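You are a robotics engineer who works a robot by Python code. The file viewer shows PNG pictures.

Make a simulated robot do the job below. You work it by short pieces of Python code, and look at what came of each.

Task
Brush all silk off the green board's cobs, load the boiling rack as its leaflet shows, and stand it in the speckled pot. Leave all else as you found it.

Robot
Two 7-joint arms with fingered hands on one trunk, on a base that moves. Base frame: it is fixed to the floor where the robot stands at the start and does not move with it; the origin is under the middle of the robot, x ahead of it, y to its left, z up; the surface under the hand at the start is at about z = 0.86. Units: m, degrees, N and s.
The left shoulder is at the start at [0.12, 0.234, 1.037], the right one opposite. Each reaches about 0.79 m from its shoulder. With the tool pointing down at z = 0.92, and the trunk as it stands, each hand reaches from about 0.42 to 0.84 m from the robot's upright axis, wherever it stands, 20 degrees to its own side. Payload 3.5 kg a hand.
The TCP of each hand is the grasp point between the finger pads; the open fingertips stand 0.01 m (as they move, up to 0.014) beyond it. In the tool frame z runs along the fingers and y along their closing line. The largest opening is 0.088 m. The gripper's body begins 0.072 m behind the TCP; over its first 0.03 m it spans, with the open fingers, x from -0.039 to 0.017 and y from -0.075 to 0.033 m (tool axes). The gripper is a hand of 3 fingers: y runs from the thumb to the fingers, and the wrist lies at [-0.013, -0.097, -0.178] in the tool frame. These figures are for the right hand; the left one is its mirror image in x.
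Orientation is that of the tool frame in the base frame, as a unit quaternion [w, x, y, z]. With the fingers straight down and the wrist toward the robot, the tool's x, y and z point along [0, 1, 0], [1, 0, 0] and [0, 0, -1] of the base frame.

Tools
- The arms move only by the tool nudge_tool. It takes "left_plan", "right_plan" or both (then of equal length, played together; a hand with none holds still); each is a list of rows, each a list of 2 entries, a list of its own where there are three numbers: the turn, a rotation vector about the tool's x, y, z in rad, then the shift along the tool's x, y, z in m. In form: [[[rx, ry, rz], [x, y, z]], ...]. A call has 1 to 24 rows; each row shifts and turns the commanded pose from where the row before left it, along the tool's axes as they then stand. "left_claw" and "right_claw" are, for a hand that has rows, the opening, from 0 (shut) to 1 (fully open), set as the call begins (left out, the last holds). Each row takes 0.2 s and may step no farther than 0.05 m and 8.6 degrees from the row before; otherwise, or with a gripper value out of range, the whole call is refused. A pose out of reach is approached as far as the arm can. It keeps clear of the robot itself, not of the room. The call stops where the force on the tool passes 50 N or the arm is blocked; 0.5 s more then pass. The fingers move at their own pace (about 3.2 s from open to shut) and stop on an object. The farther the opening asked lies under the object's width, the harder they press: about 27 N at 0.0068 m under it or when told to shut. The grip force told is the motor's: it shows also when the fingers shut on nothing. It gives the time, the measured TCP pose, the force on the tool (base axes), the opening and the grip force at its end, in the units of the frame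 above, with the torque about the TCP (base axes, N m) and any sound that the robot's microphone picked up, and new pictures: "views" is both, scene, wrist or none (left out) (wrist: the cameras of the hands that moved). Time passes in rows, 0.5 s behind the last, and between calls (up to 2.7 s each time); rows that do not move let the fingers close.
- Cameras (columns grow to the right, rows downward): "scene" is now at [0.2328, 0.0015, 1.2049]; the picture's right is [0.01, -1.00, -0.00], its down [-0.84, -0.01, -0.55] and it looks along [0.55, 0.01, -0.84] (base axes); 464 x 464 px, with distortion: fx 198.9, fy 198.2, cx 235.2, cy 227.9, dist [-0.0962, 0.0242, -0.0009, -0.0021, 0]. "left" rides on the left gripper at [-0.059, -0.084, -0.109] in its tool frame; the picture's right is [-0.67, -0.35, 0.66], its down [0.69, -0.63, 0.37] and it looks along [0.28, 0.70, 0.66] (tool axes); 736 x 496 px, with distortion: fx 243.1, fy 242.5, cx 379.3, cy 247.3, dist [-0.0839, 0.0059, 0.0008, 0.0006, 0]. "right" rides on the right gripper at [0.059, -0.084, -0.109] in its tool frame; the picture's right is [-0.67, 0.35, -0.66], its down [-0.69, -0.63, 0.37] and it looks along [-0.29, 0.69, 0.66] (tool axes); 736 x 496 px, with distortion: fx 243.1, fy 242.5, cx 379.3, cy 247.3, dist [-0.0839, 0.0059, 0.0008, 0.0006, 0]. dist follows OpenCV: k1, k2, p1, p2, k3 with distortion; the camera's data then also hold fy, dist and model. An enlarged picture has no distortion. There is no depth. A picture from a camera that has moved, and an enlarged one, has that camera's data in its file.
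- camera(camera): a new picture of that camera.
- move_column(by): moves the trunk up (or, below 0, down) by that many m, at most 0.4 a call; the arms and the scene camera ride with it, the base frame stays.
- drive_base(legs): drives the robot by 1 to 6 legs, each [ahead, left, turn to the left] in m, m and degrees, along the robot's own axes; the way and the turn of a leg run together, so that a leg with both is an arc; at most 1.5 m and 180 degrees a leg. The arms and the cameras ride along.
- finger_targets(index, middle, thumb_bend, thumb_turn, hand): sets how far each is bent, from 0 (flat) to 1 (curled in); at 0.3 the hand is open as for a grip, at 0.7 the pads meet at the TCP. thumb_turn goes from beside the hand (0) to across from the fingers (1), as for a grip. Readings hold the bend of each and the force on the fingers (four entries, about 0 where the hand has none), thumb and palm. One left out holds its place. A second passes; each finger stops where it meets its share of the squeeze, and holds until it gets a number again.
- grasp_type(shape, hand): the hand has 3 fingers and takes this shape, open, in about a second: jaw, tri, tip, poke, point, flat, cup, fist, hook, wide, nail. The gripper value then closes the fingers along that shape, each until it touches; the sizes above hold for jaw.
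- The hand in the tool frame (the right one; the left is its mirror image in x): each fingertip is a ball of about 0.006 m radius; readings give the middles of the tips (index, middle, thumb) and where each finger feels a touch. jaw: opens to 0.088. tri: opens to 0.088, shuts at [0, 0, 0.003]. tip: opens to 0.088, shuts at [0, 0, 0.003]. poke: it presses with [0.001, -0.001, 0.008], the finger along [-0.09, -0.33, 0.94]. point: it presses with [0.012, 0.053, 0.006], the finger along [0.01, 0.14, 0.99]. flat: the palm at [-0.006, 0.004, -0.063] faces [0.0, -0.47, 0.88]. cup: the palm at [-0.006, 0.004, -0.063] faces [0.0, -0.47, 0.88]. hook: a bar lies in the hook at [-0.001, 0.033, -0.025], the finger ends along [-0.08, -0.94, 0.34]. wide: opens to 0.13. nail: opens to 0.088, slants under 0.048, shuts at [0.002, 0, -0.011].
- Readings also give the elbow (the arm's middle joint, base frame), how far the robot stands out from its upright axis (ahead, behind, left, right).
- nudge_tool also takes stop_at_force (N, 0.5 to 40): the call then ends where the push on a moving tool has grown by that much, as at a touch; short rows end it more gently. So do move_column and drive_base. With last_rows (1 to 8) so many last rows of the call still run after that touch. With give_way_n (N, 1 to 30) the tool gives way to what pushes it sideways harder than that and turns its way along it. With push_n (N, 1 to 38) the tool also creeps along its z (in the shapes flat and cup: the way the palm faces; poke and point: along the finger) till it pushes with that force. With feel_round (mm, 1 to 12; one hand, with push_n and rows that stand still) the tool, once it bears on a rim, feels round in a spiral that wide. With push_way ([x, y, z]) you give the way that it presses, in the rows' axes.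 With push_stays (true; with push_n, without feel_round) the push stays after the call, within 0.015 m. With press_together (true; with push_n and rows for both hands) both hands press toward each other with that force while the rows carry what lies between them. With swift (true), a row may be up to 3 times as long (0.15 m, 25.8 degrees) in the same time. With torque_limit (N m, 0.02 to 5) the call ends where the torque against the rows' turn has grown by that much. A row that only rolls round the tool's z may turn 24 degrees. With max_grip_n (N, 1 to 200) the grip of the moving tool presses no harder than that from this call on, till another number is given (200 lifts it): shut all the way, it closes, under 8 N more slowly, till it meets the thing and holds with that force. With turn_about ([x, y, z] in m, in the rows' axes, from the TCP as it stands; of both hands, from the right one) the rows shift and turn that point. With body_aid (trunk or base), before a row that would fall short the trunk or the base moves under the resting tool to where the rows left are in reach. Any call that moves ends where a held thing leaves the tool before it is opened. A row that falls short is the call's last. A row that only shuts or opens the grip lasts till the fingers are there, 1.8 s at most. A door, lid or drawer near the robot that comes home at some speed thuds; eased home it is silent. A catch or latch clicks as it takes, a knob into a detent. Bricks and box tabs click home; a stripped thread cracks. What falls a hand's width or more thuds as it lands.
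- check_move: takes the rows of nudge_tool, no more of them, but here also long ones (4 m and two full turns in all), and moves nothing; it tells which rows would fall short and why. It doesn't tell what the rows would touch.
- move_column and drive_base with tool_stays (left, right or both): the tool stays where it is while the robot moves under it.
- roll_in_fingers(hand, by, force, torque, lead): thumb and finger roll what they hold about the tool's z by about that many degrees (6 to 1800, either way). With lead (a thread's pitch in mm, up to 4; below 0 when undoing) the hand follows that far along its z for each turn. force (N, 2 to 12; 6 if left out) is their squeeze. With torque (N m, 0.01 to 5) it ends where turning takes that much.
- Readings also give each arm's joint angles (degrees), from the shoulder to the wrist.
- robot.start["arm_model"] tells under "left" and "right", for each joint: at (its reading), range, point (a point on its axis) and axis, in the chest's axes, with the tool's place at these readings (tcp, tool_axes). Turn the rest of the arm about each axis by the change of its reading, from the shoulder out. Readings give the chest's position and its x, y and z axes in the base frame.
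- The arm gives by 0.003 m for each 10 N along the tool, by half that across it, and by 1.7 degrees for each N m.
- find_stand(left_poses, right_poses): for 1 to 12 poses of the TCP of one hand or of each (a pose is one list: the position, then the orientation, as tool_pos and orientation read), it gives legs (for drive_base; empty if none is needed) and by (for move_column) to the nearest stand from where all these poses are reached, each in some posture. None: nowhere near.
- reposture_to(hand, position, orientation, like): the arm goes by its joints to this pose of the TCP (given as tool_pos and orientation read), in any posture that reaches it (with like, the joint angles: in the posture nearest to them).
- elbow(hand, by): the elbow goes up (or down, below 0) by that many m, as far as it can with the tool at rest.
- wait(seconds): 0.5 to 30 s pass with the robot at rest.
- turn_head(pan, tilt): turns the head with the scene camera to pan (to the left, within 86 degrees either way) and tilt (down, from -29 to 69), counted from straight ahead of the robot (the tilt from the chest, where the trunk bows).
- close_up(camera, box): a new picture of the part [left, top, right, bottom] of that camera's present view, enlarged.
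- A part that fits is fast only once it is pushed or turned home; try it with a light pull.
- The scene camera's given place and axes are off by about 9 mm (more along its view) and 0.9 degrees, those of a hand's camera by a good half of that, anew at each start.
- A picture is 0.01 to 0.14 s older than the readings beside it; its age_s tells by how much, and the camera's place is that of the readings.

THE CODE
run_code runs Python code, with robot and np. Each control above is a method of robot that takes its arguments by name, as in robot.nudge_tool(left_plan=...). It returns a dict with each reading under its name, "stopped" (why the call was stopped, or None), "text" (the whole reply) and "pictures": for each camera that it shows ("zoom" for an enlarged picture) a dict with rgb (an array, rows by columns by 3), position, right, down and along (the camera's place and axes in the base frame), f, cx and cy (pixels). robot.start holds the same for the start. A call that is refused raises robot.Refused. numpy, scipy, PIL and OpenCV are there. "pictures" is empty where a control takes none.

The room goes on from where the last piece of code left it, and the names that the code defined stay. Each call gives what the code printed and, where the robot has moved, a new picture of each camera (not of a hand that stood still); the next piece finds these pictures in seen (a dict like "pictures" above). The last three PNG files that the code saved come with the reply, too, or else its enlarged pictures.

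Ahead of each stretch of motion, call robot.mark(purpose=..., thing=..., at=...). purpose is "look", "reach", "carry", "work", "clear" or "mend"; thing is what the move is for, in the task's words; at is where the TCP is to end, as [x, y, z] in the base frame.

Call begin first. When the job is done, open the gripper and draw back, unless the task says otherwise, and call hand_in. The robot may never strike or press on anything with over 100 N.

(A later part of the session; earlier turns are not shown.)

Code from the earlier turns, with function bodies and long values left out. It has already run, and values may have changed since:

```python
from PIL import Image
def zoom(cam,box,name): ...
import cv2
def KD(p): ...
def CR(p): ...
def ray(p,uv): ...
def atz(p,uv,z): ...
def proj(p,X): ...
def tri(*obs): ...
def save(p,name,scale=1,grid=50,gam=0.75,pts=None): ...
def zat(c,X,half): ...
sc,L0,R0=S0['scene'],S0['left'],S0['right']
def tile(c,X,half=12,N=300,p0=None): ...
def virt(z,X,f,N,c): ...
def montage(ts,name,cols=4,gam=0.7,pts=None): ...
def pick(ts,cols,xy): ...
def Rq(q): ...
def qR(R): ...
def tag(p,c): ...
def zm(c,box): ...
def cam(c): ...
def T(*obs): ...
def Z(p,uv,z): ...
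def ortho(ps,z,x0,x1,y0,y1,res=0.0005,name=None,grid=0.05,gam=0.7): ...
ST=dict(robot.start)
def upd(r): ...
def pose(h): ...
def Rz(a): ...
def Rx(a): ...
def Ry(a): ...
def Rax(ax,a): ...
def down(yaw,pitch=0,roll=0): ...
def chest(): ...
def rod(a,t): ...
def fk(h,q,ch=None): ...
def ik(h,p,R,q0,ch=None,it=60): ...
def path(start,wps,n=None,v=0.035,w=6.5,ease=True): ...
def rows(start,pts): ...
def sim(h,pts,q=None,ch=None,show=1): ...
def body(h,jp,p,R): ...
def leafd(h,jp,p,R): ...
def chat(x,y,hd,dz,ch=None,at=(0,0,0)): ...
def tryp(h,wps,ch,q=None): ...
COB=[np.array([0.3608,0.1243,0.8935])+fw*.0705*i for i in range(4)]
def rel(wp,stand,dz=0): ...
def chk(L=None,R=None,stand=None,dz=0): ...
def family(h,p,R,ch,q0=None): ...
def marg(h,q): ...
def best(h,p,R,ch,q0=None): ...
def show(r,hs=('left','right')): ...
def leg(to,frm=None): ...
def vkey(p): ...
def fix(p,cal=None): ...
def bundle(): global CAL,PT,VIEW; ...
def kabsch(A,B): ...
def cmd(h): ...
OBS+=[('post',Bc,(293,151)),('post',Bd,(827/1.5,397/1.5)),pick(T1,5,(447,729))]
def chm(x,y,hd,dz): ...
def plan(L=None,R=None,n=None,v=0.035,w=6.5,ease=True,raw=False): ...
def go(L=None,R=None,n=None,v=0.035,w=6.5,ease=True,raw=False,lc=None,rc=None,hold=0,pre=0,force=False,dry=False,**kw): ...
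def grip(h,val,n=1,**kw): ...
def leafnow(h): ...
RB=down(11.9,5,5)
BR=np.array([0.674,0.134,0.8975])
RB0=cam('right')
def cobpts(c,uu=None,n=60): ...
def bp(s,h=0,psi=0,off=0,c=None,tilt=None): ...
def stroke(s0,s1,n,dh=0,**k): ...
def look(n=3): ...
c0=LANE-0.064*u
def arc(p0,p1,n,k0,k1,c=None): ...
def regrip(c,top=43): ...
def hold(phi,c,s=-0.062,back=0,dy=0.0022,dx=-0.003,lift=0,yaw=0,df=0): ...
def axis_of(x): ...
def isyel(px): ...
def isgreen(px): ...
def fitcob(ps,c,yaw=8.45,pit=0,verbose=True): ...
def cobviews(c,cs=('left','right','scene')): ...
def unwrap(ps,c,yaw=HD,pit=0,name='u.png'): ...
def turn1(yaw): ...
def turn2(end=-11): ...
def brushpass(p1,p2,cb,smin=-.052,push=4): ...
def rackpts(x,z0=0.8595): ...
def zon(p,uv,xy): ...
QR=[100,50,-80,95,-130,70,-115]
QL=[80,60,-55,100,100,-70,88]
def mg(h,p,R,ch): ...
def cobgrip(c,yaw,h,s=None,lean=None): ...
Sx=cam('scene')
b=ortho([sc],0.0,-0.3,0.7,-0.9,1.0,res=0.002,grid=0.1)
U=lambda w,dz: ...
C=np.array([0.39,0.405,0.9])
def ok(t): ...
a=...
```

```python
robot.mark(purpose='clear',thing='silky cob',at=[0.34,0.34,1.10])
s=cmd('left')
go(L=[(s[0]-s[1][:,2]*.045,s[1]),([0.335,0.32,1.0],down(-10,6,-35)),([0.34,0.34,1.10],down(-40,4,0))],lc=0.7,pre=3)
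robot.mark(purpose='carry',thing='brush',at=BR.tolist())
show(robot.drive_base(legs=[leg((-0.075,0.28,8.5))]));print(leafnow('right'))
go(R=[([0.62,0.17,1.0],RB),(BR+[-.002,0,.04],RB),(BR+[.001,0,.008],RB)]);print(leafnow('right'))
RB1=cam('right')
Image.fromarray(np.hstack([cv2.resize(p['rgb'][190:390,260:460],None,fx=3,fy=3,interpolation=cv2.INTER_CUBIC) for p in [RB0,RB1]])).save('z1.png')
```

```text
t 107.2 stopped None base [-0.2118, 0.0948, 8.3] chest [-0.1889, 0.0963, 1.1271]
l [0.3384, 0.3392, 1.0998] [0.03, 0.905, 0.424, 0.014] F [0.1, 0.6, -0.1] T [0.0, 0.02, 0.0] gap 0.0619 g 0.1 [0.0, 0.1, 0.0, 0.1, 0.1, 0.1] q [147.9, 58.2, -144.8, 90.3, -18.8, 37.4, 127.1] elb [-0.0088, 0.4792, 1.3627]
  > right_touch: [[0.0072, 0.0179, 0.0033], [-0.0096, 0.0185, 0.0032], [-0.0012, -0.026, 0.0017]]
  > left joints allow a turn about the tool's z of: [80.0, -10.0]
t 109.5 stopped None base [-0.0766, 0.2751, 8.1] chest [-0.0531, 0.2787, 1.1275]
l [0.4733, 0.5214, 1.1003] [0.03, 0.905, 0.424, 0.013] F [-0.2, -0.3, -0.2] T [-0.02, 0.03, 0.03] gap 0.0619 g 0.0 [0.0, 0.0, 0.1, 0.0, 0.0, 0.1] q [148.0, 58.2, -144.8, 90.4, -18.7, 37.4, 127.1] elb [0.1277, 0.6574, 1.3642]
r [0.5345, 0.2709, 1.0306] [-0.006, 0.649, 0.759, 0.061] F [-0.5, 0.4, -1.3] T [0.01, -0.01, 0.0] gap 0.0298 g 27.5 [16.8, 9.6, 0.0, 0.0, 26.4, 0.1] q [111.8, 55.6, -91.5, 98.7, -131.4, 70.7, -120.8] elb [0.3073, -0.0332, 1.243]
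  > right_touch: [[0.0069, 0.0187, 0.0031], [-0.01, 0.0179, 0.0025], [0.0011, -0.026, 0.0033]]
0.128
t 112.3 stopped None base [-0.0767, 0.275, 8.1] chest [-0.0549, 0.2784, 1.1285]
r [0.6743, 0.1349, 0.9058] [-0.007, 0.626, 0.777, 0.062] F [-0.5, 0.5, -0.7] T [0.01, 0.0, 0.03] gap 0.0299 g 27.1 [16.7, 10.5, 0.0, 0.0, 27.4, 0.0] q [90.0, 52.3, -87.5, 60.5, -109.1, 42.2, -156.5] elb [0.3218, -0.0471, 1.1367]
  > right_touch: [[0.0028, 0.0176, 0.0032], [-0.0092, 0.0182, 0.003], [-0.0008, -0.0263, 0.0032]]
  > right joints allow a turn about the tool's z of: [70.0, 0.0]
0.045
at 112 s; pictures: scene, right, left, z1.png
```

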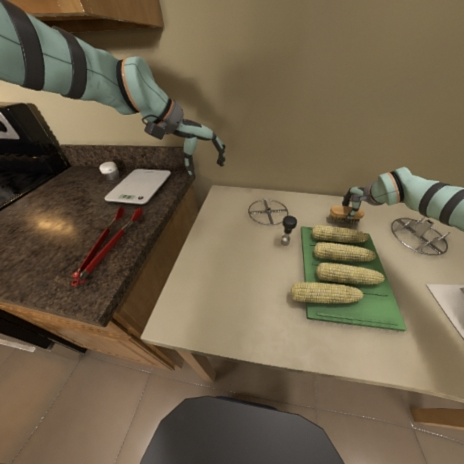

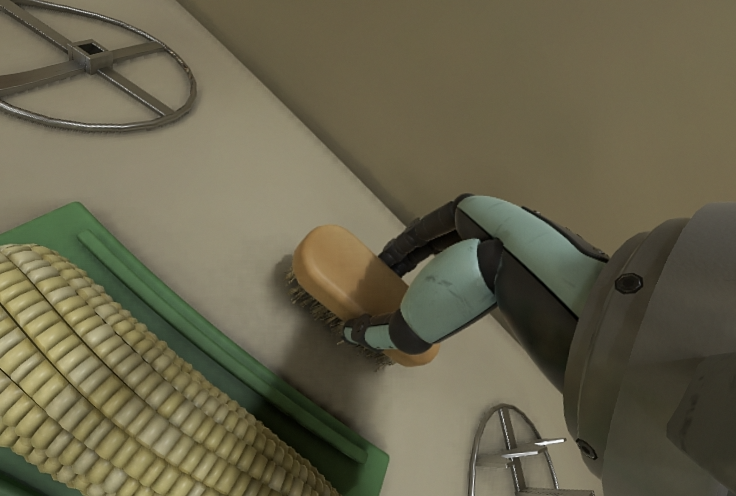

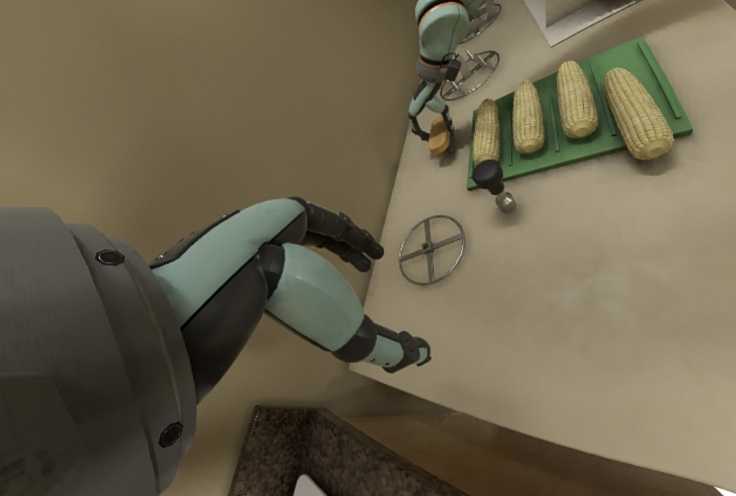

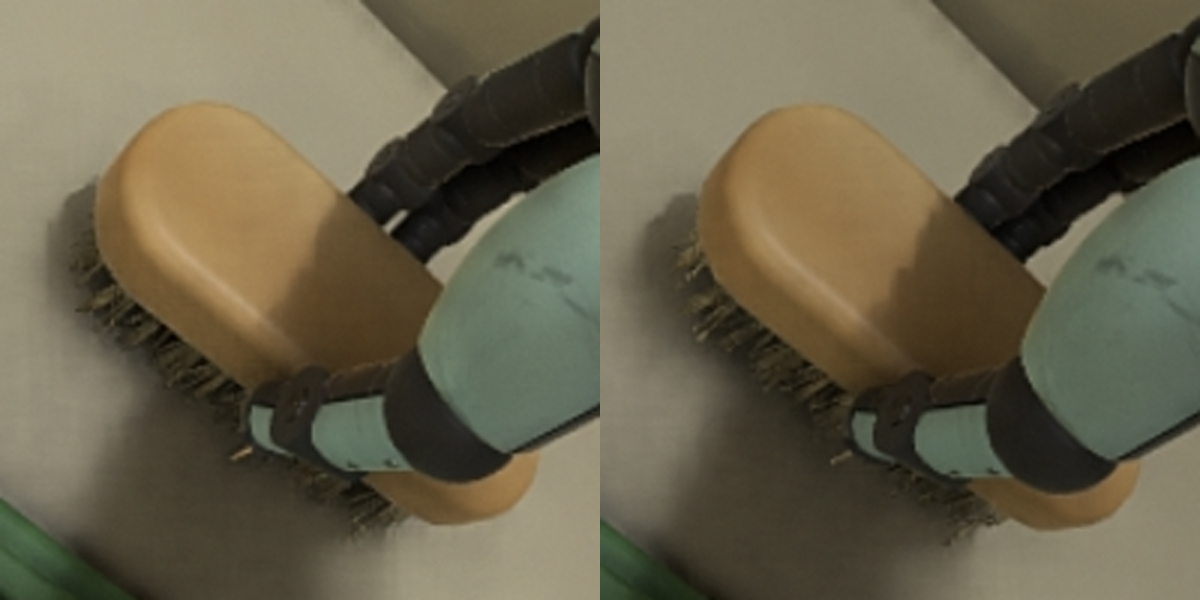

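```python
go(R=[(BR+[.001,0,-.0005],RB)],n=2)
robot.mark(purpose='clear',thing='brush',at=[0.565,0.115,1.17])
RBASE=down(13.3,-8,0)
go(R=[(BR+[-.006,0,.05],RB),([0.60,0.125,1.08],down(12,0,2)),([0.565,0.115,1.17],RBASE)],rc=0.6,pre=3);print(leafnow('right'))
RMID=down(-54,4,8)
for w in [([.50,.47,1.08],RMID)]:
    f=family('left',np.array(w[0]),w[1],chest(),QL);print([(a[0].round(0).tolist(),float(a[1][3][2].round(2))) for a in f[::4]])
```

```text
t 113.2 stopped None base [-0.0767, 0.275, 8.1] chest [-0.055, 0.2784, 1.1285]
r [0.6757, 0.134, 0.8984] [-0.007, 0.626, 0.777, 0.062] F [0.3, -0.5, 0.0] T [0.02, 0.04, -0.04] gap 0.0299 g 27.4 [16.7, 10.6, 0.0, 0.0, 27.3, 0.1] q [89.2, 51.9, -87.6, 60.3, -109.6, 41.3, -155.8] elb [0.3239, -0.0437, 1.1337]
  > right_touch: [[0.0025, 0.0187, 0.0035], [-0.009, 0.0184, 0.002], [-0.0009, -0.0255, 0.003]]
  > right joints allow a turn about the tool's z of: [70.0, 0.0]
CHECK 13 right hand would fall short: row 12, 13 (row 12: joint 7 at its end (1 is at the shoulder); short by 0.014 m and 1.0 degrees; another posture of the arm reaches the last pose; with body_aid the robot looks for a place from which the rows are in reach)
Traceback (most recent call last):
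  File "code54", line 5, in <module>
    go(R=[(BR+[-.006,0,.05],RB),([0.60,0.125,1.08],down(12,0,2)),([0.565,0.115,1.17],RBASE)],rc=0.6,pre=3);print(leafnow('right'))
    ~~^^^^^^^^^^^^^^^^^^^^^^^^^^^^^^^^^^^^^^^^^^^^^^^^^^^^^^^^^^^^^^^^^^^^^^^^^^^^^^^^^^^^^^^^^^^^^^^^^^^^
  File "code24", line 24, in go
    if not force: raise RuntimeError('short')
                  ^^^^^^^^^^^^^^^^^^^^^^^^^^^
RuntimeError: short
at 113 s; pictures: scene, right
```

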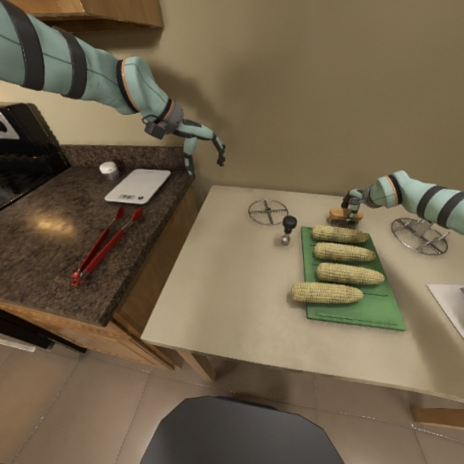

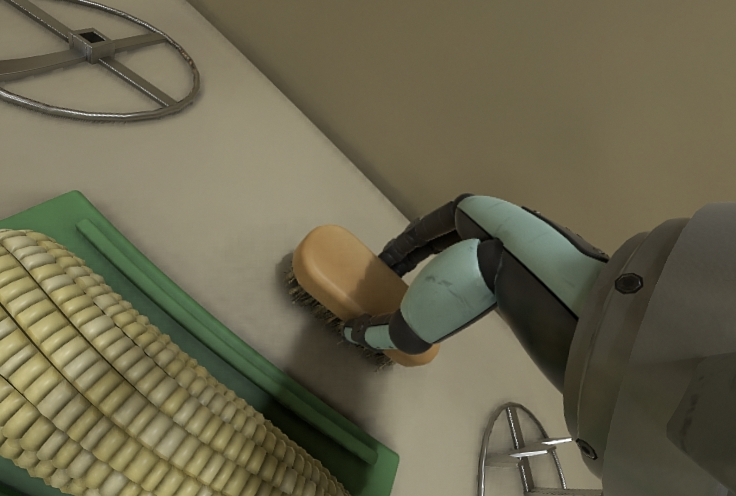

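```python
PB=np.array([.711,-.4005,.988])
for st in [(.03,-.2,8.5),(.04,-.25,8.5)]:
  for pit,ro in [(0,0),(-8,0),(-8,-8),(-14,-8)]:
    G=(PB,down(13.3,pit,ro));f=family('right',*G,chm(*st,.13),QR)
    print(st,pit,ro,[(int(a[0][3]),int(a[0][6]),float(a[1][3][2].round(2)),float(round(leafd('right',a[1],*G),3))) for a in f[::4]])
    print('    ',ok(chk(R=[([.62,-.35,1.2],down(10)),U(G,.08),G,U(G,.12),([.62,-.33,1.12],G[1])],stand=(st[0]-.018,st[1],8.5),dz=.045)),
      ok(chk(R=[([.5,.2,1.1],G[1]),([*C[:2],1.1],down(-15,pit,ro)),([*C[:2],.988],down(-15,pit,ro))],stand=(-.1,.33,8.5))))
```

```text
(0.03, -0.2, 8.5) 0 0 [(79, -167, 1.16, -0.006), (80, -158, 1.22, 0.011), (80, -152, 1.27, 0.023), (79, -154, 1.31, 0.032)]
     ok ok
(0.03, -0.2, 8.5) -8 0 [(71, -170, 1.23, 0.025), (71, -168, 1.27, 0.04)]
     row 2, 4 (row 2: joint 7 at its end ; short by 0.021 m and 1.0 degrees ok
(0.03, -0.2, 8.5) -8 -8 [(73, -169, 1.22, 0.022), (73, -163, 1.27, 0.039), (72, -164, 1.31, 0.051)]
     row 2, 4 (row 2: joint 7 at its end ; short by 0.004 m and 1.0 degrees ok
(0.03, -0.2, 8.5) -14 -8 []
     row 2, 3, 4, 5 (row 2: joint 7 at its end ; short by 0.053 m and 5.0 degrees ok
(0.04, -0.25, 8.5) 0 0 [(82, -167, 1.13, -0.017), (83, -155, 1.19, 0.004), (83, -145, 1.25, 0.019), (82, -139, 1.3, 0.03)]
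     ok ok
(0.04, -0.25, 8.5) -8 0 [(74, -168, 1.18, 0.009), (74, -160, 1.24, 0.029), (74, -158, 1.29, 0.045), (73, -165, 1.32, 0.053)]
     row 4 (row 4: joint 7 at its end ; short by 0.005 m and 0.0 degrees ok
(0.04, -0.25, 8.5) -8 -8 [(75, -167, 1.19, 0.013), (75, -158, 1.25, 0.033), (75, -154, 1.3, 0.049)]
     ok ok
(0.04, -0.25, 8.5) -14 -8 [(67, -170, 1.23, 0.036), (67, -166, 1.28, 0.054)]
     row 2, 4, 5 (row 2: joint 7 at its end ; short by 0.016 m and 2.0 degrees ok
at 113 s; pictures: scene
```

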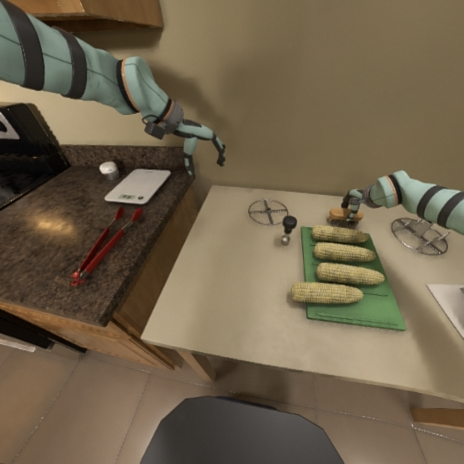

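```python
robot.mark(purpose='clear',thing='brush',at=[0.53,0.15,1.15])
go(R=[(BR+[-.006,0,.05],RB),([0.59,0.14,1.06],down(11,3,2)),([0.53,0.15,1.15],down(10,0,-3))],rc=0.6,pre=3);print(leafnow('right'))
RMID=down(-54,4,8)
w=([.54,.42,1.03],RMID)
f=family('left',np.array(w[0]),w[1],chest(),QL);print([(a[0].round(0).tolist(),float(a[1][3][2].round(2))) for a in f[::4]])
print(chk(L=[w]));o=sim('left',path(pose('left'),[w]),show=2)
```

```text
t 117.2 stopped None base [-0.0767, 0.275, 8.1] chest [-0.0552, 0.2794, 1.1278]
r [0.53, 0.1505, 1.1521] [0.021, 0.643, 0.765, -0.016] F [0.0, -0.4, -0.3] T [0.01, 0.01, -0.01] gap 0.0527 g 0.0 [0.1, 0.0, 0.0, 0.0, 0.1, 0.0] q [124.9, 70.2, -92.4, 93.8, -115.0, 84.4, -155.3] elb [0.2518, -0.0925, 1.2974]
  > right joints allow a turn about the tool's z of: [120.0, -10.0]
0.187
[([90.0, -20.0, 57.0, 76.0, 33.0, -133.0, -21.0], 1.06), ([79.0, -10.0, 33.0, 76.0, 56.0, -135.0, -5.0], 1.03), ([73.0, 6.0, 8.0, 75.0, 76.0, -125.0, 6.0], 1.02), ([75.0, 24.0, -18.0, 75.0, 90.0, -105.0, 9.0], 1.04), ([83.0, 39.0, -43.0, 76.0, 102.0, -83.0, 7.0], 1.1), ([97.0, 48.0, -70.0, 76.0, 115.0, -63.0, 1.0], 1.17), ([112.0, 50.0, -96.0, 77.0, 131.0, -46.0, -10.0], 1.24), ([124.0, 46.0, -118.0, 76.0, 154.0, -35.0, -28.0], 1.28)]
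every row is in reach
0 [0.482 0.506 1.091] [ 145.   56. -143.   89.  -18.   36.  126.] 0.0 elb [0.139 0.654 1.357] leaf 0.558
2 [0.518 0.453 1.053] [ 136.   48. -135.   82.  -18.   32.  122.] 0.0 elb [0.185 0.623 1.329] leaf 0.508
4 [0.54 0.42 1.03] [ 131.   42. -132.   76.  -18.   32.  119.] 0.0 elb [0.212 0.6   1.306] leaf 0.479
at 117 s; pictures: scene, right
```

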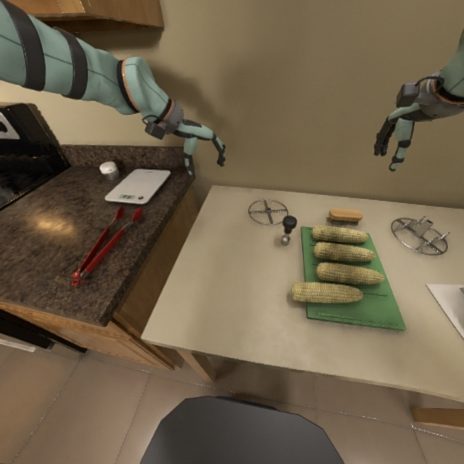

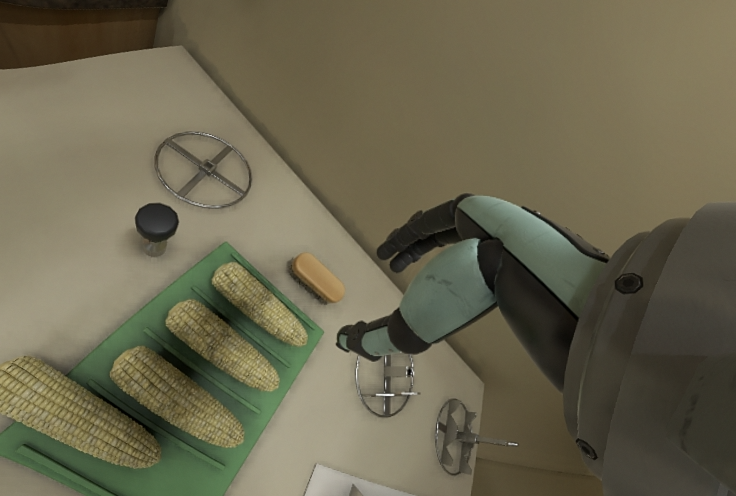

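```python
robot.mark(purpose='reach',thing='second tier of the boiling rack',at=[0.681,-0.116,0.912])
show(robot.reposture_to(hand='left',position=[.52,.43,1.06],orientation=qR(RMID),like=[90,45,-55,80,108,-74,5]),['left'])
robot.mark(purpose='reach',thing='base of the boiling rack',at=PB.tolist())
show(robot.move_column(by=0.045),[])
print(ST['left_tool_pos'],ST['right_tool_pos'],ST['right_elbow'],ST['left_elbow'],ST['trunk travel left (down, up)'])
x,y,hd=ST['robot x, y, heading']
for t in np.linspace(0,1,6):
    ch=chat(x+(0.033-x)*t,y+(-.23-y)*t,hd,0,chest(),(x,y,hd));print([round(leafd(h,*[fk(h,ST[h+'_joint angles'],ch)[i] for i in (2,0,1)]),3) for h in ['left','right']])
```

```text
t 120.3 stopped None base [-0.0767, 0.275, 8.1] chest [-0.0547, 0.2793, 1.1274]
l [0.5202, 0.4302, 1.0594] [0.011, 0.947, 0.311, 0.076] F [0.3, 0.7, 0.4] T [-0.02, -0.02, -0.01] gap 0.0619 g 0.0 [0.0, 0.1, 0.0, 0.0, 0.0, 0.0] q [90.8, 48.1, -54.0, 81.4, 110.4, -76.9, 9.1] elb [0.2242, 0.6845, 1.1534]
t 121.5 stopped None base [-0.0767, 0.275, 8.1] chest [-0.0689, 0.2759, 1.1735]
[0.5206, 0.4302, 1.103] [0.531, 0.1514, 1.1955] [0.2444, -0.0864, 1.3362] [0.2198, 0.6621, 1.1796] [-0.251, 0.204]
[np.float64(0.478), np.float64(0.221)]
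[np.float64(0.386), np.float64(0.153)]
[np.float64(0.301), np.float64(0.108)]
[np.float64(0.223), np.float64(0.104)]
[np.float64(0.142), np.float64(0.1)]
[np.float64(0.088), np.float64(0.097)]
at 121 s; pictures: scene, right, left
```

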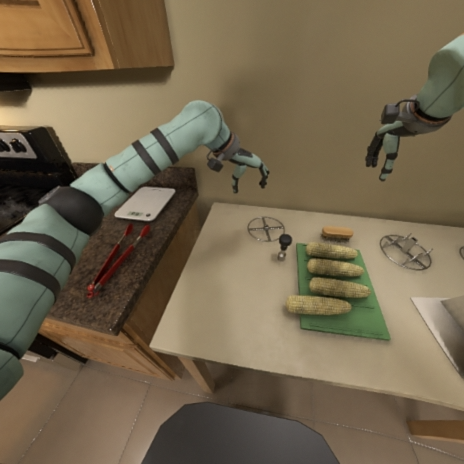

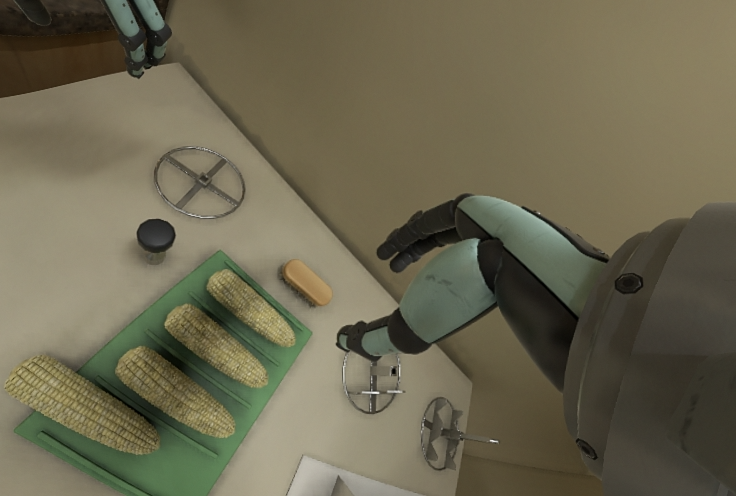

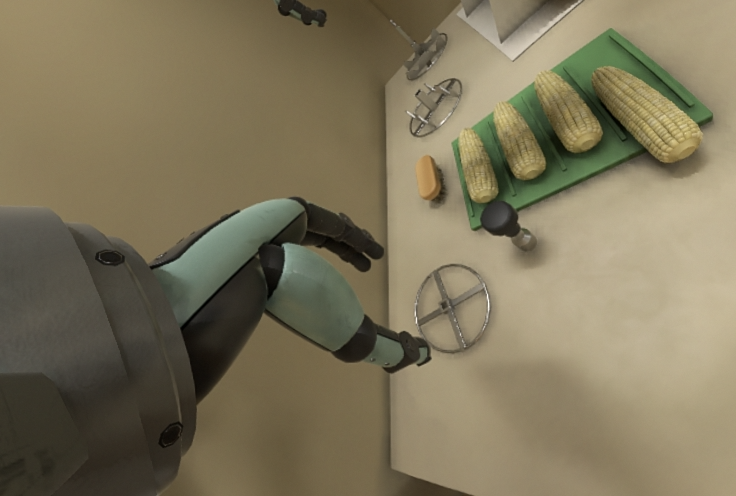

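```python
def tiles(keys,cs,half=14):
    P={c:cam(c) for c in cs};o=[]
    for k in keys:
        for c in cs:
            t=tile(c,PT[k],half=half,p0=P[c])
            if t is not None:o.append((k+' '+c,t))
    return o
T5=tiles(['bFR','bFL','tube','hub','foot','post'],['left'])+tiles(['post'],['right'])
RingV=[zat('left',PT['hub'],55),zat('right',PT['hub'],50)];KnobV=[zat('left',PT['knob']-[0,0,.04],45),zat('right',PT['knob']-[0,0,.04],42),zat('scene',PT['knob']-[0,0,.04],39)]
show(robot.drive_base(legs=[leg((0.031,-0.23,8.4))]))
T5+=tiles(['tube','post','bFR'],['left','right','scene'],18)
montage(T5,'m.png',cols=5,pts=np.array(list(PT.values())))
```

```text
t 125.0 stopped None base [0.0316, -0.2308, 8.6] chest [0.0388, -0.2333, 1.1733]
l [0.6293, -0.0753, 1.1054] [0.01, 0.947, 0.312, 0.076] F [0.2, 0.8, 0.3] T [-0.05, 0.0, 0.02] gap 0.0619 g 0.0 [0.1, 0.0, 0.1, 0.0, 0.0, 0.0] q [85.3, 42.3, -47.5, 75.8, 108.1, -82.0, 7.0] elb [0.324, 0.1556, 1.1841]
r [0.64, -0.3546, 1.1954] [0.019, 0.64, 0.768, -0.017] F [0.6, 0.9, -0.8] T [-0.03, 0.01, -0.01] gap 0.0527 g 0.1 [0.0, 0.0, 0.0, 0.0, 0.1, 0.0] q [118.5, 67.4, -88.9, 90.0, -116.3, 85.1, -157.5] elb [0.3547, -0.5902, 1.3378]
at 125 s; pictures: scene, right, left, m.png
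```

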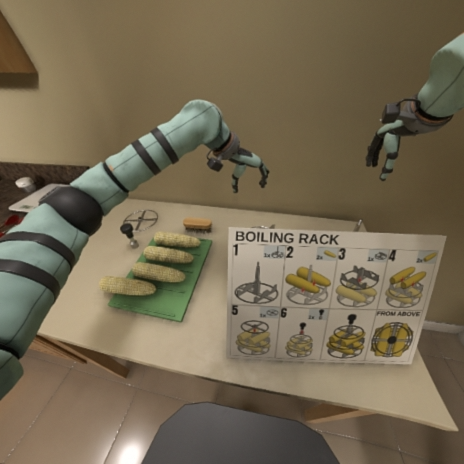

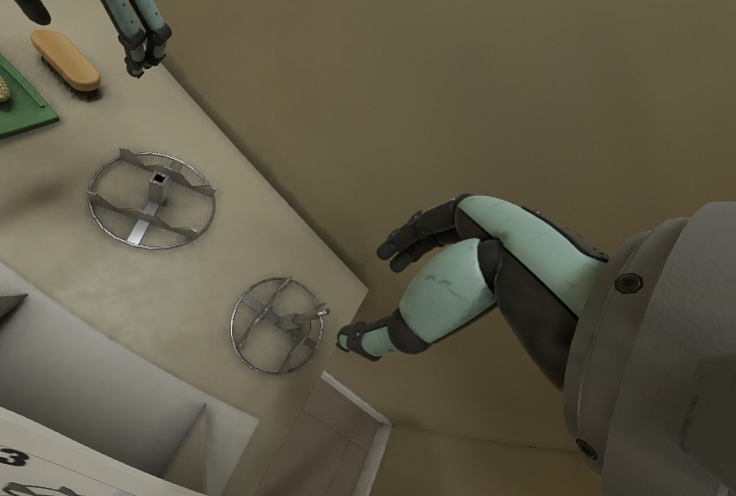

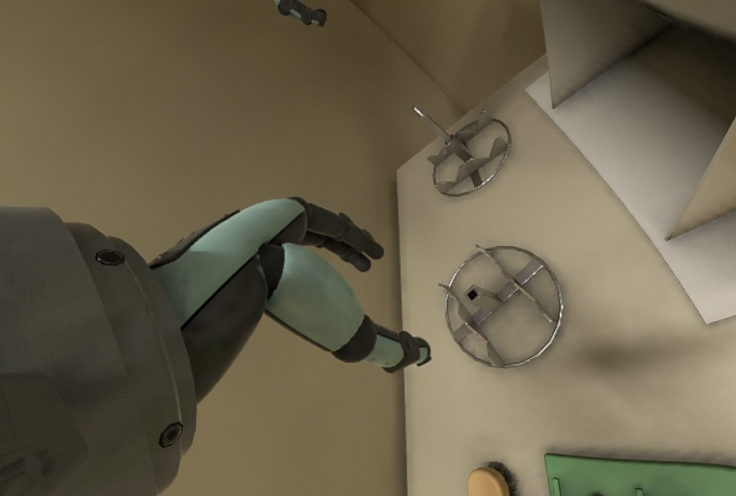

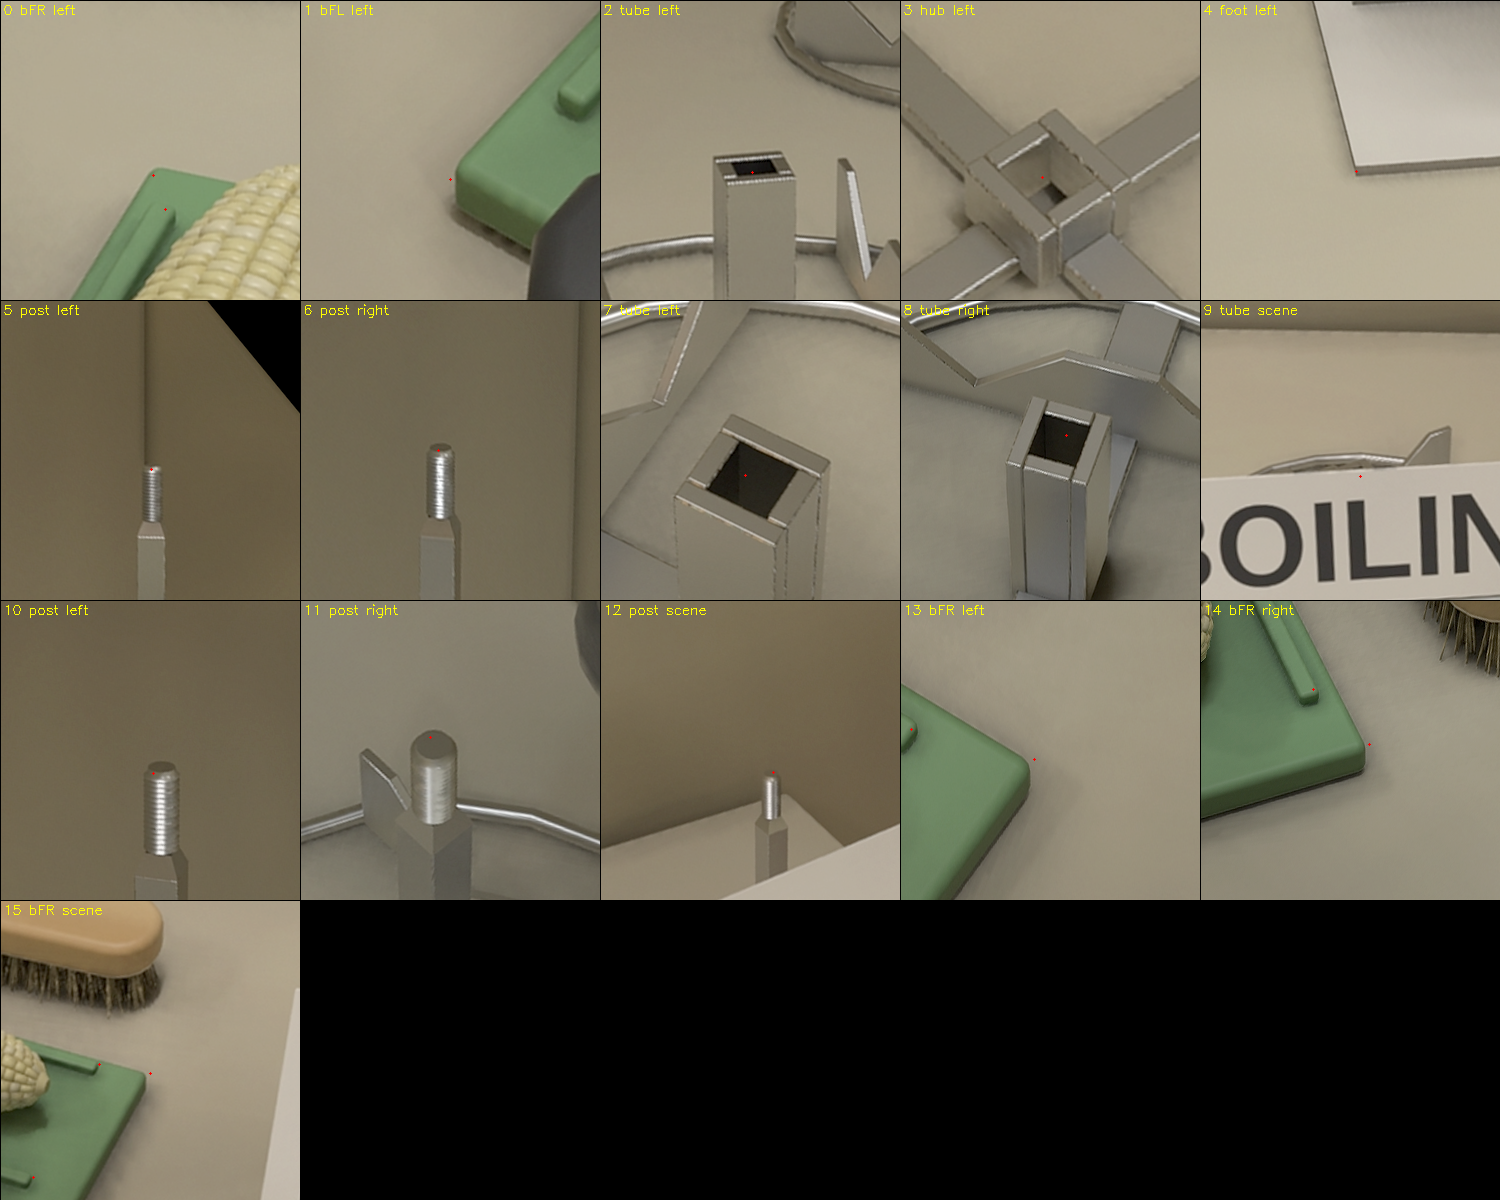

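```python
for xy in [(155,168),(455,172),(755,167),(1048,171),(1357,166),(153,466),(440,448),(752,480),(1059,439),(162,766),(433,744),(772,775),(1029,763),(1365,747),(146,1073)]: OBS.append(pick(T5,5,xy))
bundle();print({k:PT[k] for k in ['post','tube','hub','knob','bFR','foot']})
VB=[zat('right',PT['post']-[0,0,.13],62),zat('left',PT['post']-[0,0,.11],55)];VM=[zat('left',PT['tube']-[0,0,.05],70),zat('right',PT['tube']-[0,0,.05],62)]
def rackmodel(c,yaw,z0,top,post=False):
    x=[c[0],c[1],yaw]+RKD;o=[];R=Rz(yaw)
    for pl in rackpts(x,z0)-R@[.0015,0,0]:
        for a,b in zip(pl[:-1],pl[1:]): o+=[a+(b-a)*t for t in np.linspace(0,1,6)]
    o+=[[c[0]+.0835*np.cos(t),c[1]+.0835*np.sin(t),z0+.0025] for t in np.linspace(0,6.28,72)]
    o+=[np.r_[c[:2],z0]+R@[a*.0095,b*.0095,top] for a in (1,0,-1) for b in (1,0,-1)]
    if post:o+=[np.r_[c[:2],z0]+R@[a*.005,b*.005,.133] for a in (1,-1) for b in (1,-1)]+[np.r_[c[:2],z0+.157]]
    return np.array(o)
RKD=[.0415,.036,.009,.033,.012,.06,.070]
def sv(ps,pts,name,scale=1.0,gam=.65):
    o=[]
    for p in ps: save(fix(p),'t.png',scale,gam=gam,pts=pts);o.append(np.array(Image.open('t.png')))
    import os;os.remove('t.png')
    H=max(a.shape[0] for a in o);Image.fromarray(np.hstack([np.pad(a,((0,H-a.shape[0]),(0,0),(0,0))) for a in o])).save(name)
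sv(VB,rackmodel(PT['post'],103.3,.8593,.064,True),'z1.png');sv(VM,rackmodel(PT['tube'],36,.8593,.063),'z2.png')
```

```text
{'scene': array([-0.0026,  0.0043,  0.0049,  0.0209,  0.0011, -0.0127]), 'left': array([-0.0027, -0.0009, -0.0003,  0.0037, -0.0024, -0.0005]), 'right': array([ 0.0001,  0.003 , -0.0034, -0.0006, -0.0035, -0.0014])}
[0.0008 0.001  0.0007 0.002  0.0016 0.0014 0.0008 0.0008 0.0009 0.0018
 0.0019 0.0014 0.0008 0.0009 0.0009 0.0021 0.002  0.0015]
max res 3.3
{'post': array([ 0.7094, -0.4002,  1.0168]), 'tube': array([ 0.6793, -0.1157,  0.9231]), 'hub': array([0.648 , 0.39  , 0.8733]), 'knob': array([0.5174, 0.3107, 0.957 ]), 'bFR': array([0.6266, 0.0532, 0.8707]), 'foot': array([ 0.4783, -0.0778,  0.863 ])}
at 125 s; pictures: z1.png, z2.png
```

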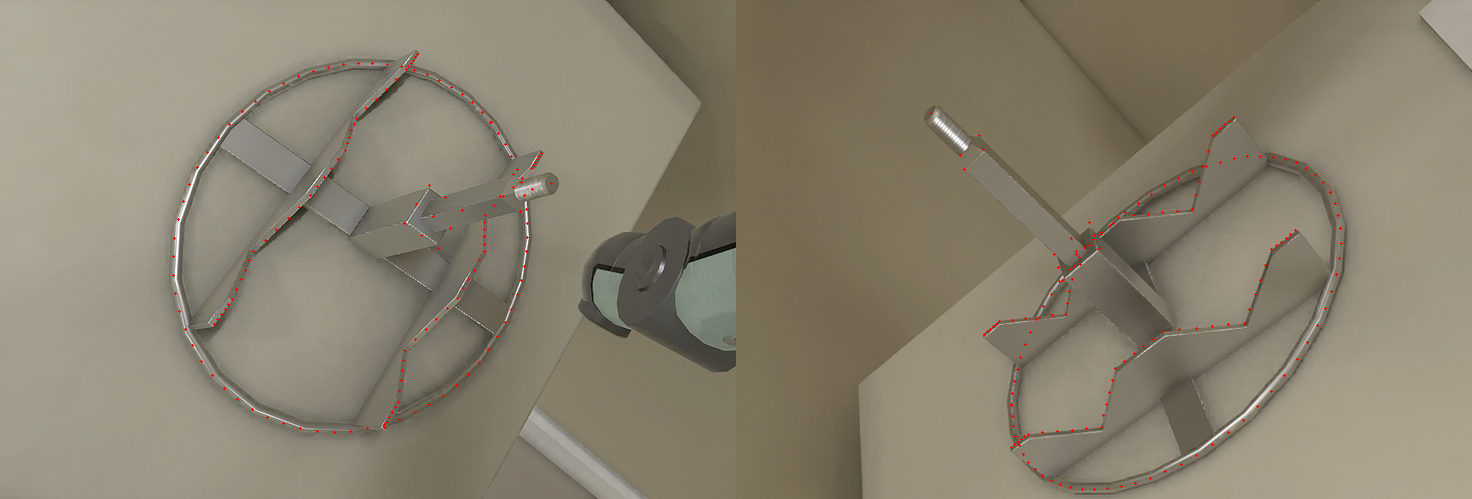

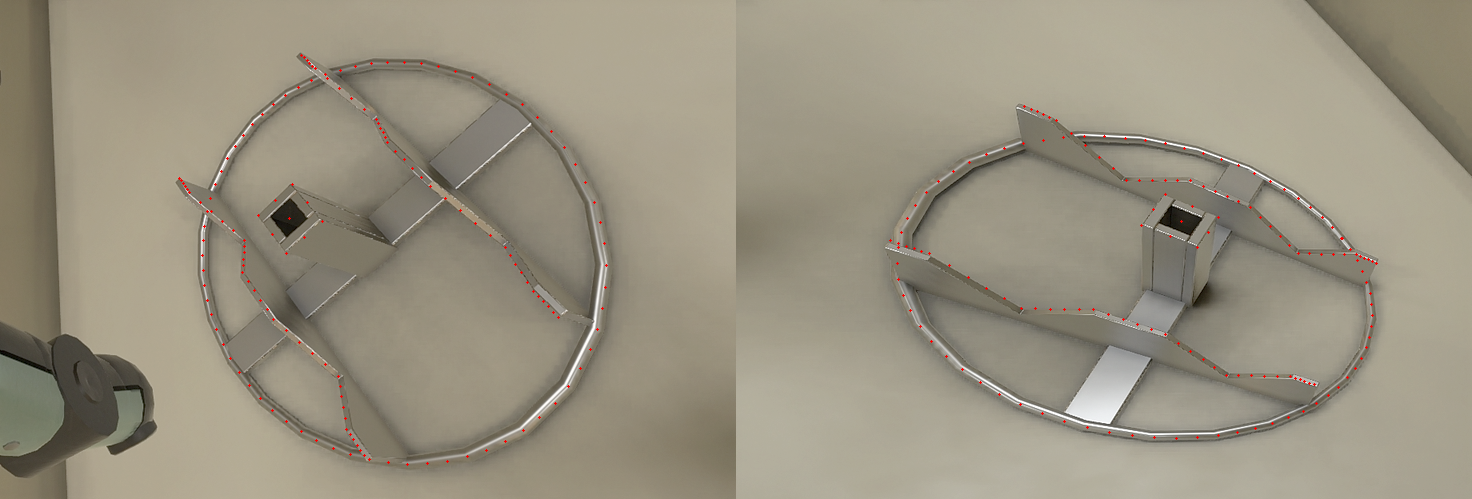

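```python
def at(h,X,R,off=None):
    off=np.array([(-.002 if h=='right' else .002),-.001,.003]) if off is None else np.array(off)
    return np.array(X,float)-R@off,R
RBASE=down(13.3,-5,-6);RMID=down(-52.3,5,8)
GP=at('right',[.7094,-.4002,.985],RBASE);GM=at('left',[.6793,-.1157,.912],RMID)
print(chk(L=[U(GM,.04),GM],R=[U(GP,.05),GP]))
robot.mark(purpose='reach',thing='base and second tier of the boiling rack',at=GP[0].tolist())
go(L=[U(GM,.035)],R=[([.675,-.385,1.11],down(11,0,-6)),U(GP,.045)],lc=.45,rc=.4)
print(leafnow('left'),leafnow('right'));o=sim('right',[GP]);o=sim('left',[GM])
T6=tiles(['post'],['right','left'],50)+tiles(['tube'],['left','right'],50)
montage(T6,'m.png',cols=4,pts=np.array(list(PT.values())))
for h in ['left','right']:print(cmd(h)[0]-pose(h)[0])
```

```text
every row is in reach
t 126.6 stopped None base [0.0316, -0.2307, 8.6] chest [0.0399, -0.2315, 1.1733]
l [0.6792, -0.1169, 0.9515] [0.02, 0.942, 0.324, 0.081] F [0.6, 0.1, 0.4] T [0.04, -0.03, 0.01] gap 0.0401 g 0.1 [0.0, 0.0, 0.0, 0.1, 0.0, 0.1] q [75.9, 25.8, -49.9, 57.4, 91.8, -63.3, -8.6] elb [0.3394, 0.0908, 1.1025]
r [0.7129, -0.3968, 1.0319] [0.014, 0.617, 0.784, -0.068] F [0.2, 0.3, 0.0] T [0.02, 0.0, -0.03] gap 0.0353 g 0.1 [0.0, 0.0, 0.1, 0.1, 0.0, 0.0] q [99.5, 60.1, -91.3, 75.4, -115.2, 67.4, -163.7] elb [0.398, -0.581, 1.2541]
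  > left joints allow a turn about the tool's z of: [20.0, -120.0]
  > right joints allow a turn about the tool's z of: [90.0, 0.0]
0.073 0.06
0 [ 0.71  -0.398  0.988] [  95.   59.  -92.   77. -118.   63. -159.] 0.0 elb [ 0.402 -0.583  1.232] leaf 0.023
0 [ 0.678 -0.118  0.915] [ 73.  25. -50.  56.  90. -60. -12.] 0.0 elb [0.336 0.089 1.085] leaf 0.078
[-0.0015 -0.0011 -0.0021]
[-0.0032 -0.0013  0.0006]
at 127 s; pictures: scene, right, left, m.png
```

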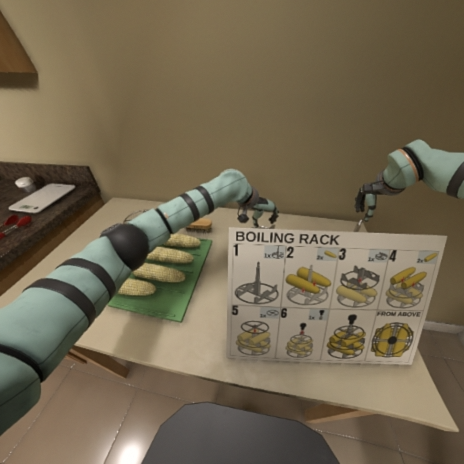

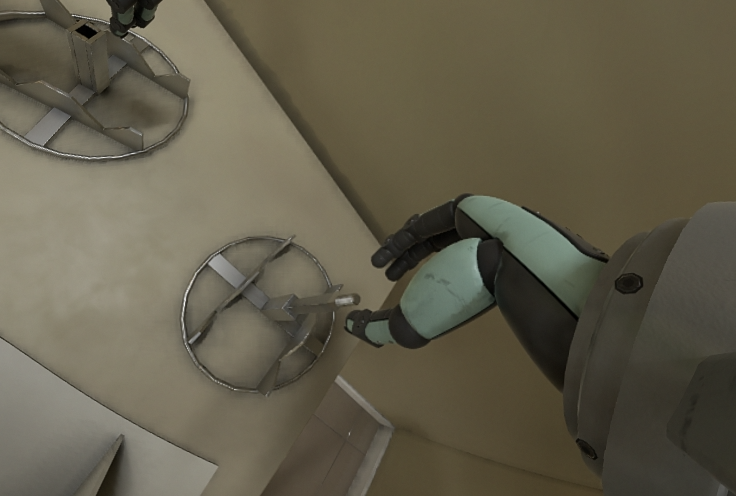

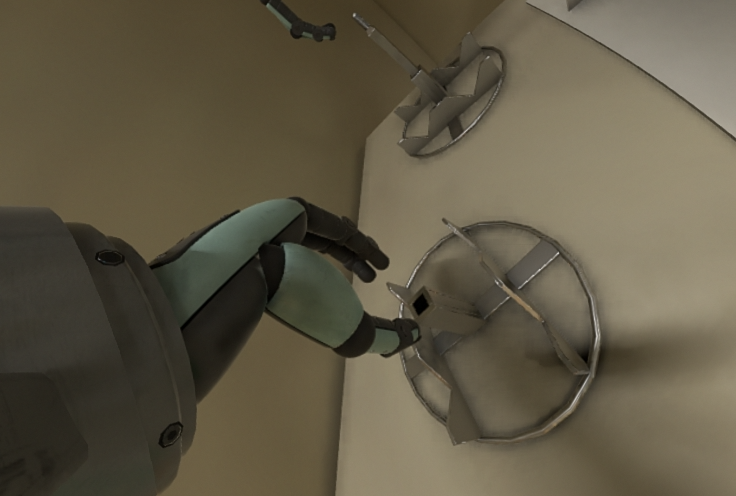

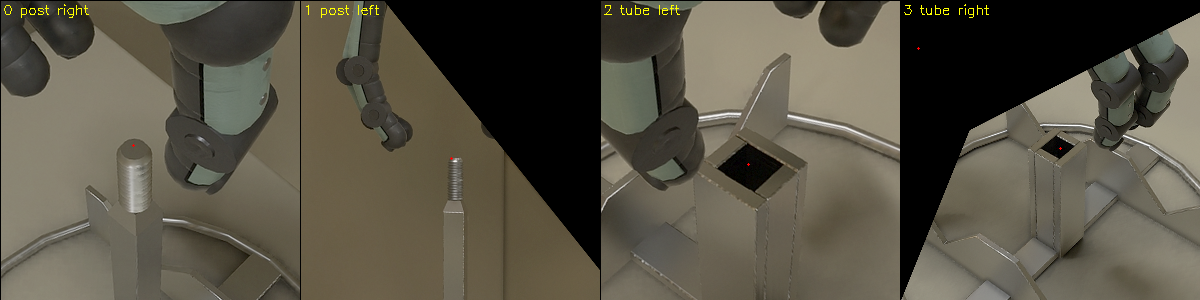

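```python
MNT={'left':np.array([-.0592,-.0838,-.1088]),'right':np.array([.0592,-.0838,-.1088])}
def delta(h,p=None,uv=None,X=None):
    "true minus commanded TCP position, from the hand camera"
    c,R=cmd(h);p=p or cam(h);t=p['position']-pose(h)[1]@MNT[h]
    if uv is None: return (t+pose(h)[0])/2-c
    dz=(pose(h)[0][2]-t[2])/2
    return t+np.r_[(np.array(X)-Z(p,uv,X[2]-dz))[:2],dz]-c
dR=delta('right',T6[0][1],(133,149),PT['post']);dL=delta('left',T6[2][1],(151,167),PT['tube']);print(dR,dL)
sh=lambda w,d:(np.array(w[0])+d,w[1])
GPc=sh(GP,-dR);GMc=sh(GM,-dL)
go(L=[U(GMc,.015),GMc],R=[U(GPc,.02),GPc],n=4)
print(leafnow('right'))
z=[[[0,0,0],[0,0,0]]]*2
show(robot.nudge_tool(left_plan=z,right_plan=z,left_claw=0,right_claw=0,max_grip_n=200))
print(ST['left_fingertips'],ST['right_fingertips'])
T6=tiles(['post'],['right','left'],70)+tiles(['tube'],['left','right'],60)
montage(T6,'m.png',cols=4,pts=np.array(list(PT.values())))
```

```text
[0.0057 0.0008 0.0003] [0.0031 0.0017 0.0017]
t 127.9 stopped None base [0.0316, -0.2307, 8.6] chest [0.0397, -0.2314, 1.1733]
l [0.6764, -0.1187, 0.9135] [0.02, 0.942, 0.324, 0.081] F [-0.1, 0.1, 0.2] T [0.0, 0.01, -0.02] gap 0.0401 g 0.0 [0.0, 0.0, 0.1, 0.1, 0.0, 0.1] q [72.5, 24.3, -50.5, 56.5, 88.9, -59.4, -11.1] elb [0.336, 0.0889, 1.0846]
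r [0.7033, -0.3975, 0.9895] [0.013, 0.617, 0.784, -0.067] F [-0.7, 0.2, 0.4] T [0.01, -0.01, -0.02] gap 0.0353 g 0.0 [0.0, 0.0, 0.0, 0.1, 0.1, 0.1] q [95.2, 60.2, -91.9, 78.5, -118.7, 62.9, -157.6] elb [0.3991, -0.5817, 1.2361]
  > left joints allow a turn about the tool's z of: [20.0, -120.0]
  > right joints allow a turn about the tool's z of: [90.0, -10.0]
0.025
t 130.6 stopped None base [0.0316, -0.2307, 8.6] chest [0.0401, -0.2313, 1.1733]
l [0.6748, -0.1203, 0.9125] [0.02, 0.942, 0.324, 0.081] F [0.0, -0.3, 0.0] T [0.01, 0.01, 0.03] gap 0.0128 g 26.8 [16.3, 8.9, 0.0, 0.0, 24.7, 0.0] q [72.4, 24.5, -50.6, 57.2, 88.6, -59.4, -10.5] elb [0.3308, 0.0885, 1.0827]
r [0.7037, -0.3974, 0.9893] [0.015, 0.616, 0.785, -0.066] F [0.1, 0.1, -0.4] T [0.04, -0.14, 0.02] gap 0.0056 g 27.1 [18.1, 8.1, 0.0, 0.0, 22.0, 0.0] q [95.1, 60.3, -91.9, 78.7, -118.8, 62.7, -157.4] elb [0.3989, -0.5829, 1.2384]
  > left_mean force: [0.18, 0.01, -0.08]
  > left_touch: [[-0.0066, 0.01, 0.0029], [0.009, 0.0092, 0.0031], [-0.001, -0.0091, 0.002]]
  > right_mean force: [0.08, 0.17, 0.06]
  > right_touch: [[0.0009, 0.0076, 0.0064], [-0.0074, 0.0057, 0.0026], [0.0019, -0.0022, 0.0011]]
  > left joints allow a turn about the tool's z of: [20.0, -120.0]
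  > right joints allow a turn about the tool's z of: [90.0, -10.0]
[[-0.0069, 0.0116, 0.0031], [0.0095, 0.0124, 0.0029], [-0.0015, -0.0128, 0.0018]] [[0.0041, 0.008, 0.0023], [-0.009, 0.0088, 0.0026], [0.0022, -0.0046, 0.0011]]
at 131 s; pictures: scene, right, left, m.png
```

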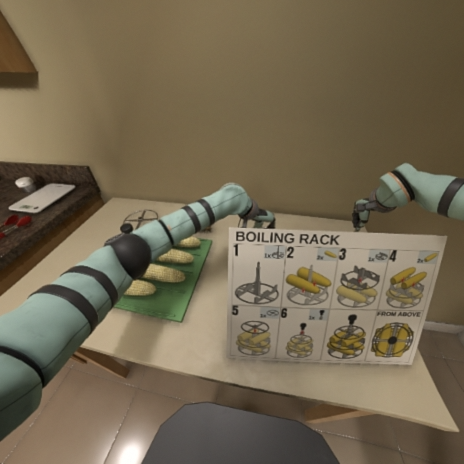

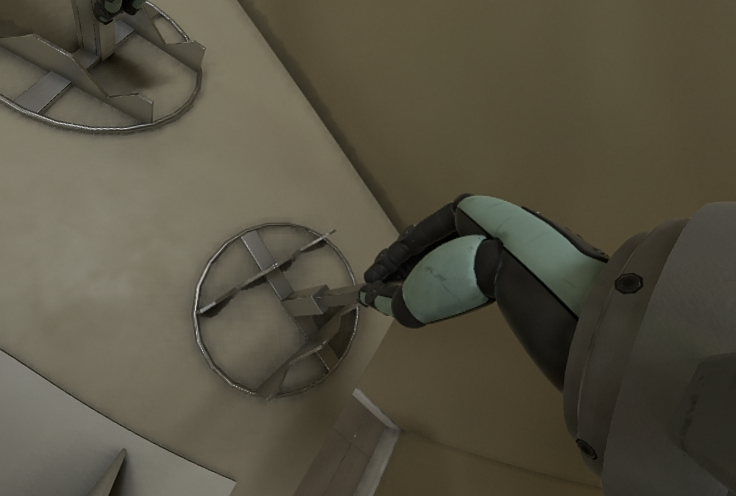

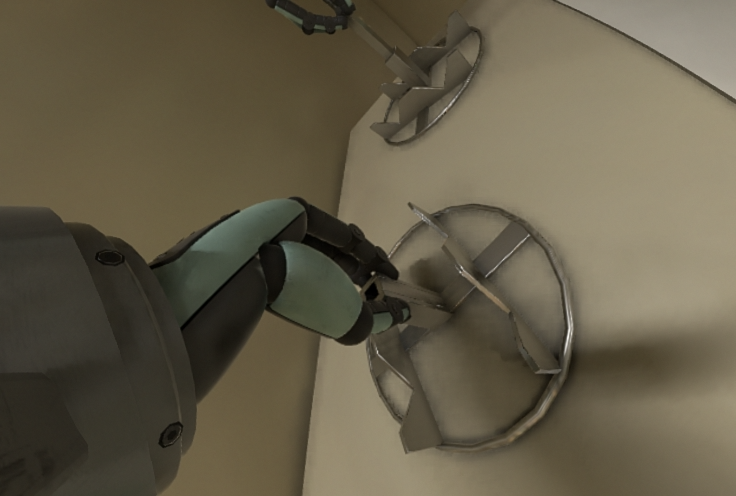

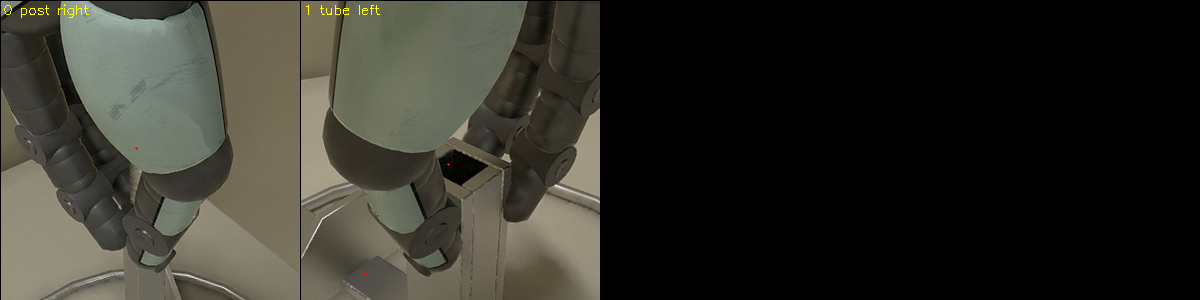

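```python
a=zm('left',[320,240,443,323]);b=zm('right',[40,0,200,108]);c=zm('right',[300,250,423,333]);d=zm('left',[260,0,490,155])
sv([a,b],None,'z1.png',gam=.5);sv([c,d],None,'z2.png',gam=.5)
VB2=[zat('right',PT['post']-[0,0,.13],100),zat('left',PT['tube']-[0,0,.05],135)]
sv(VB2,np.r_[rackmodel(PT['post'],103.3,.8595,.064,True),rackmodel(PT['tube'],37.7,.8595,.0635)],'z3.png')
```

```text
at 131 s; pictures: z1.png, z2.png, z3.png
```

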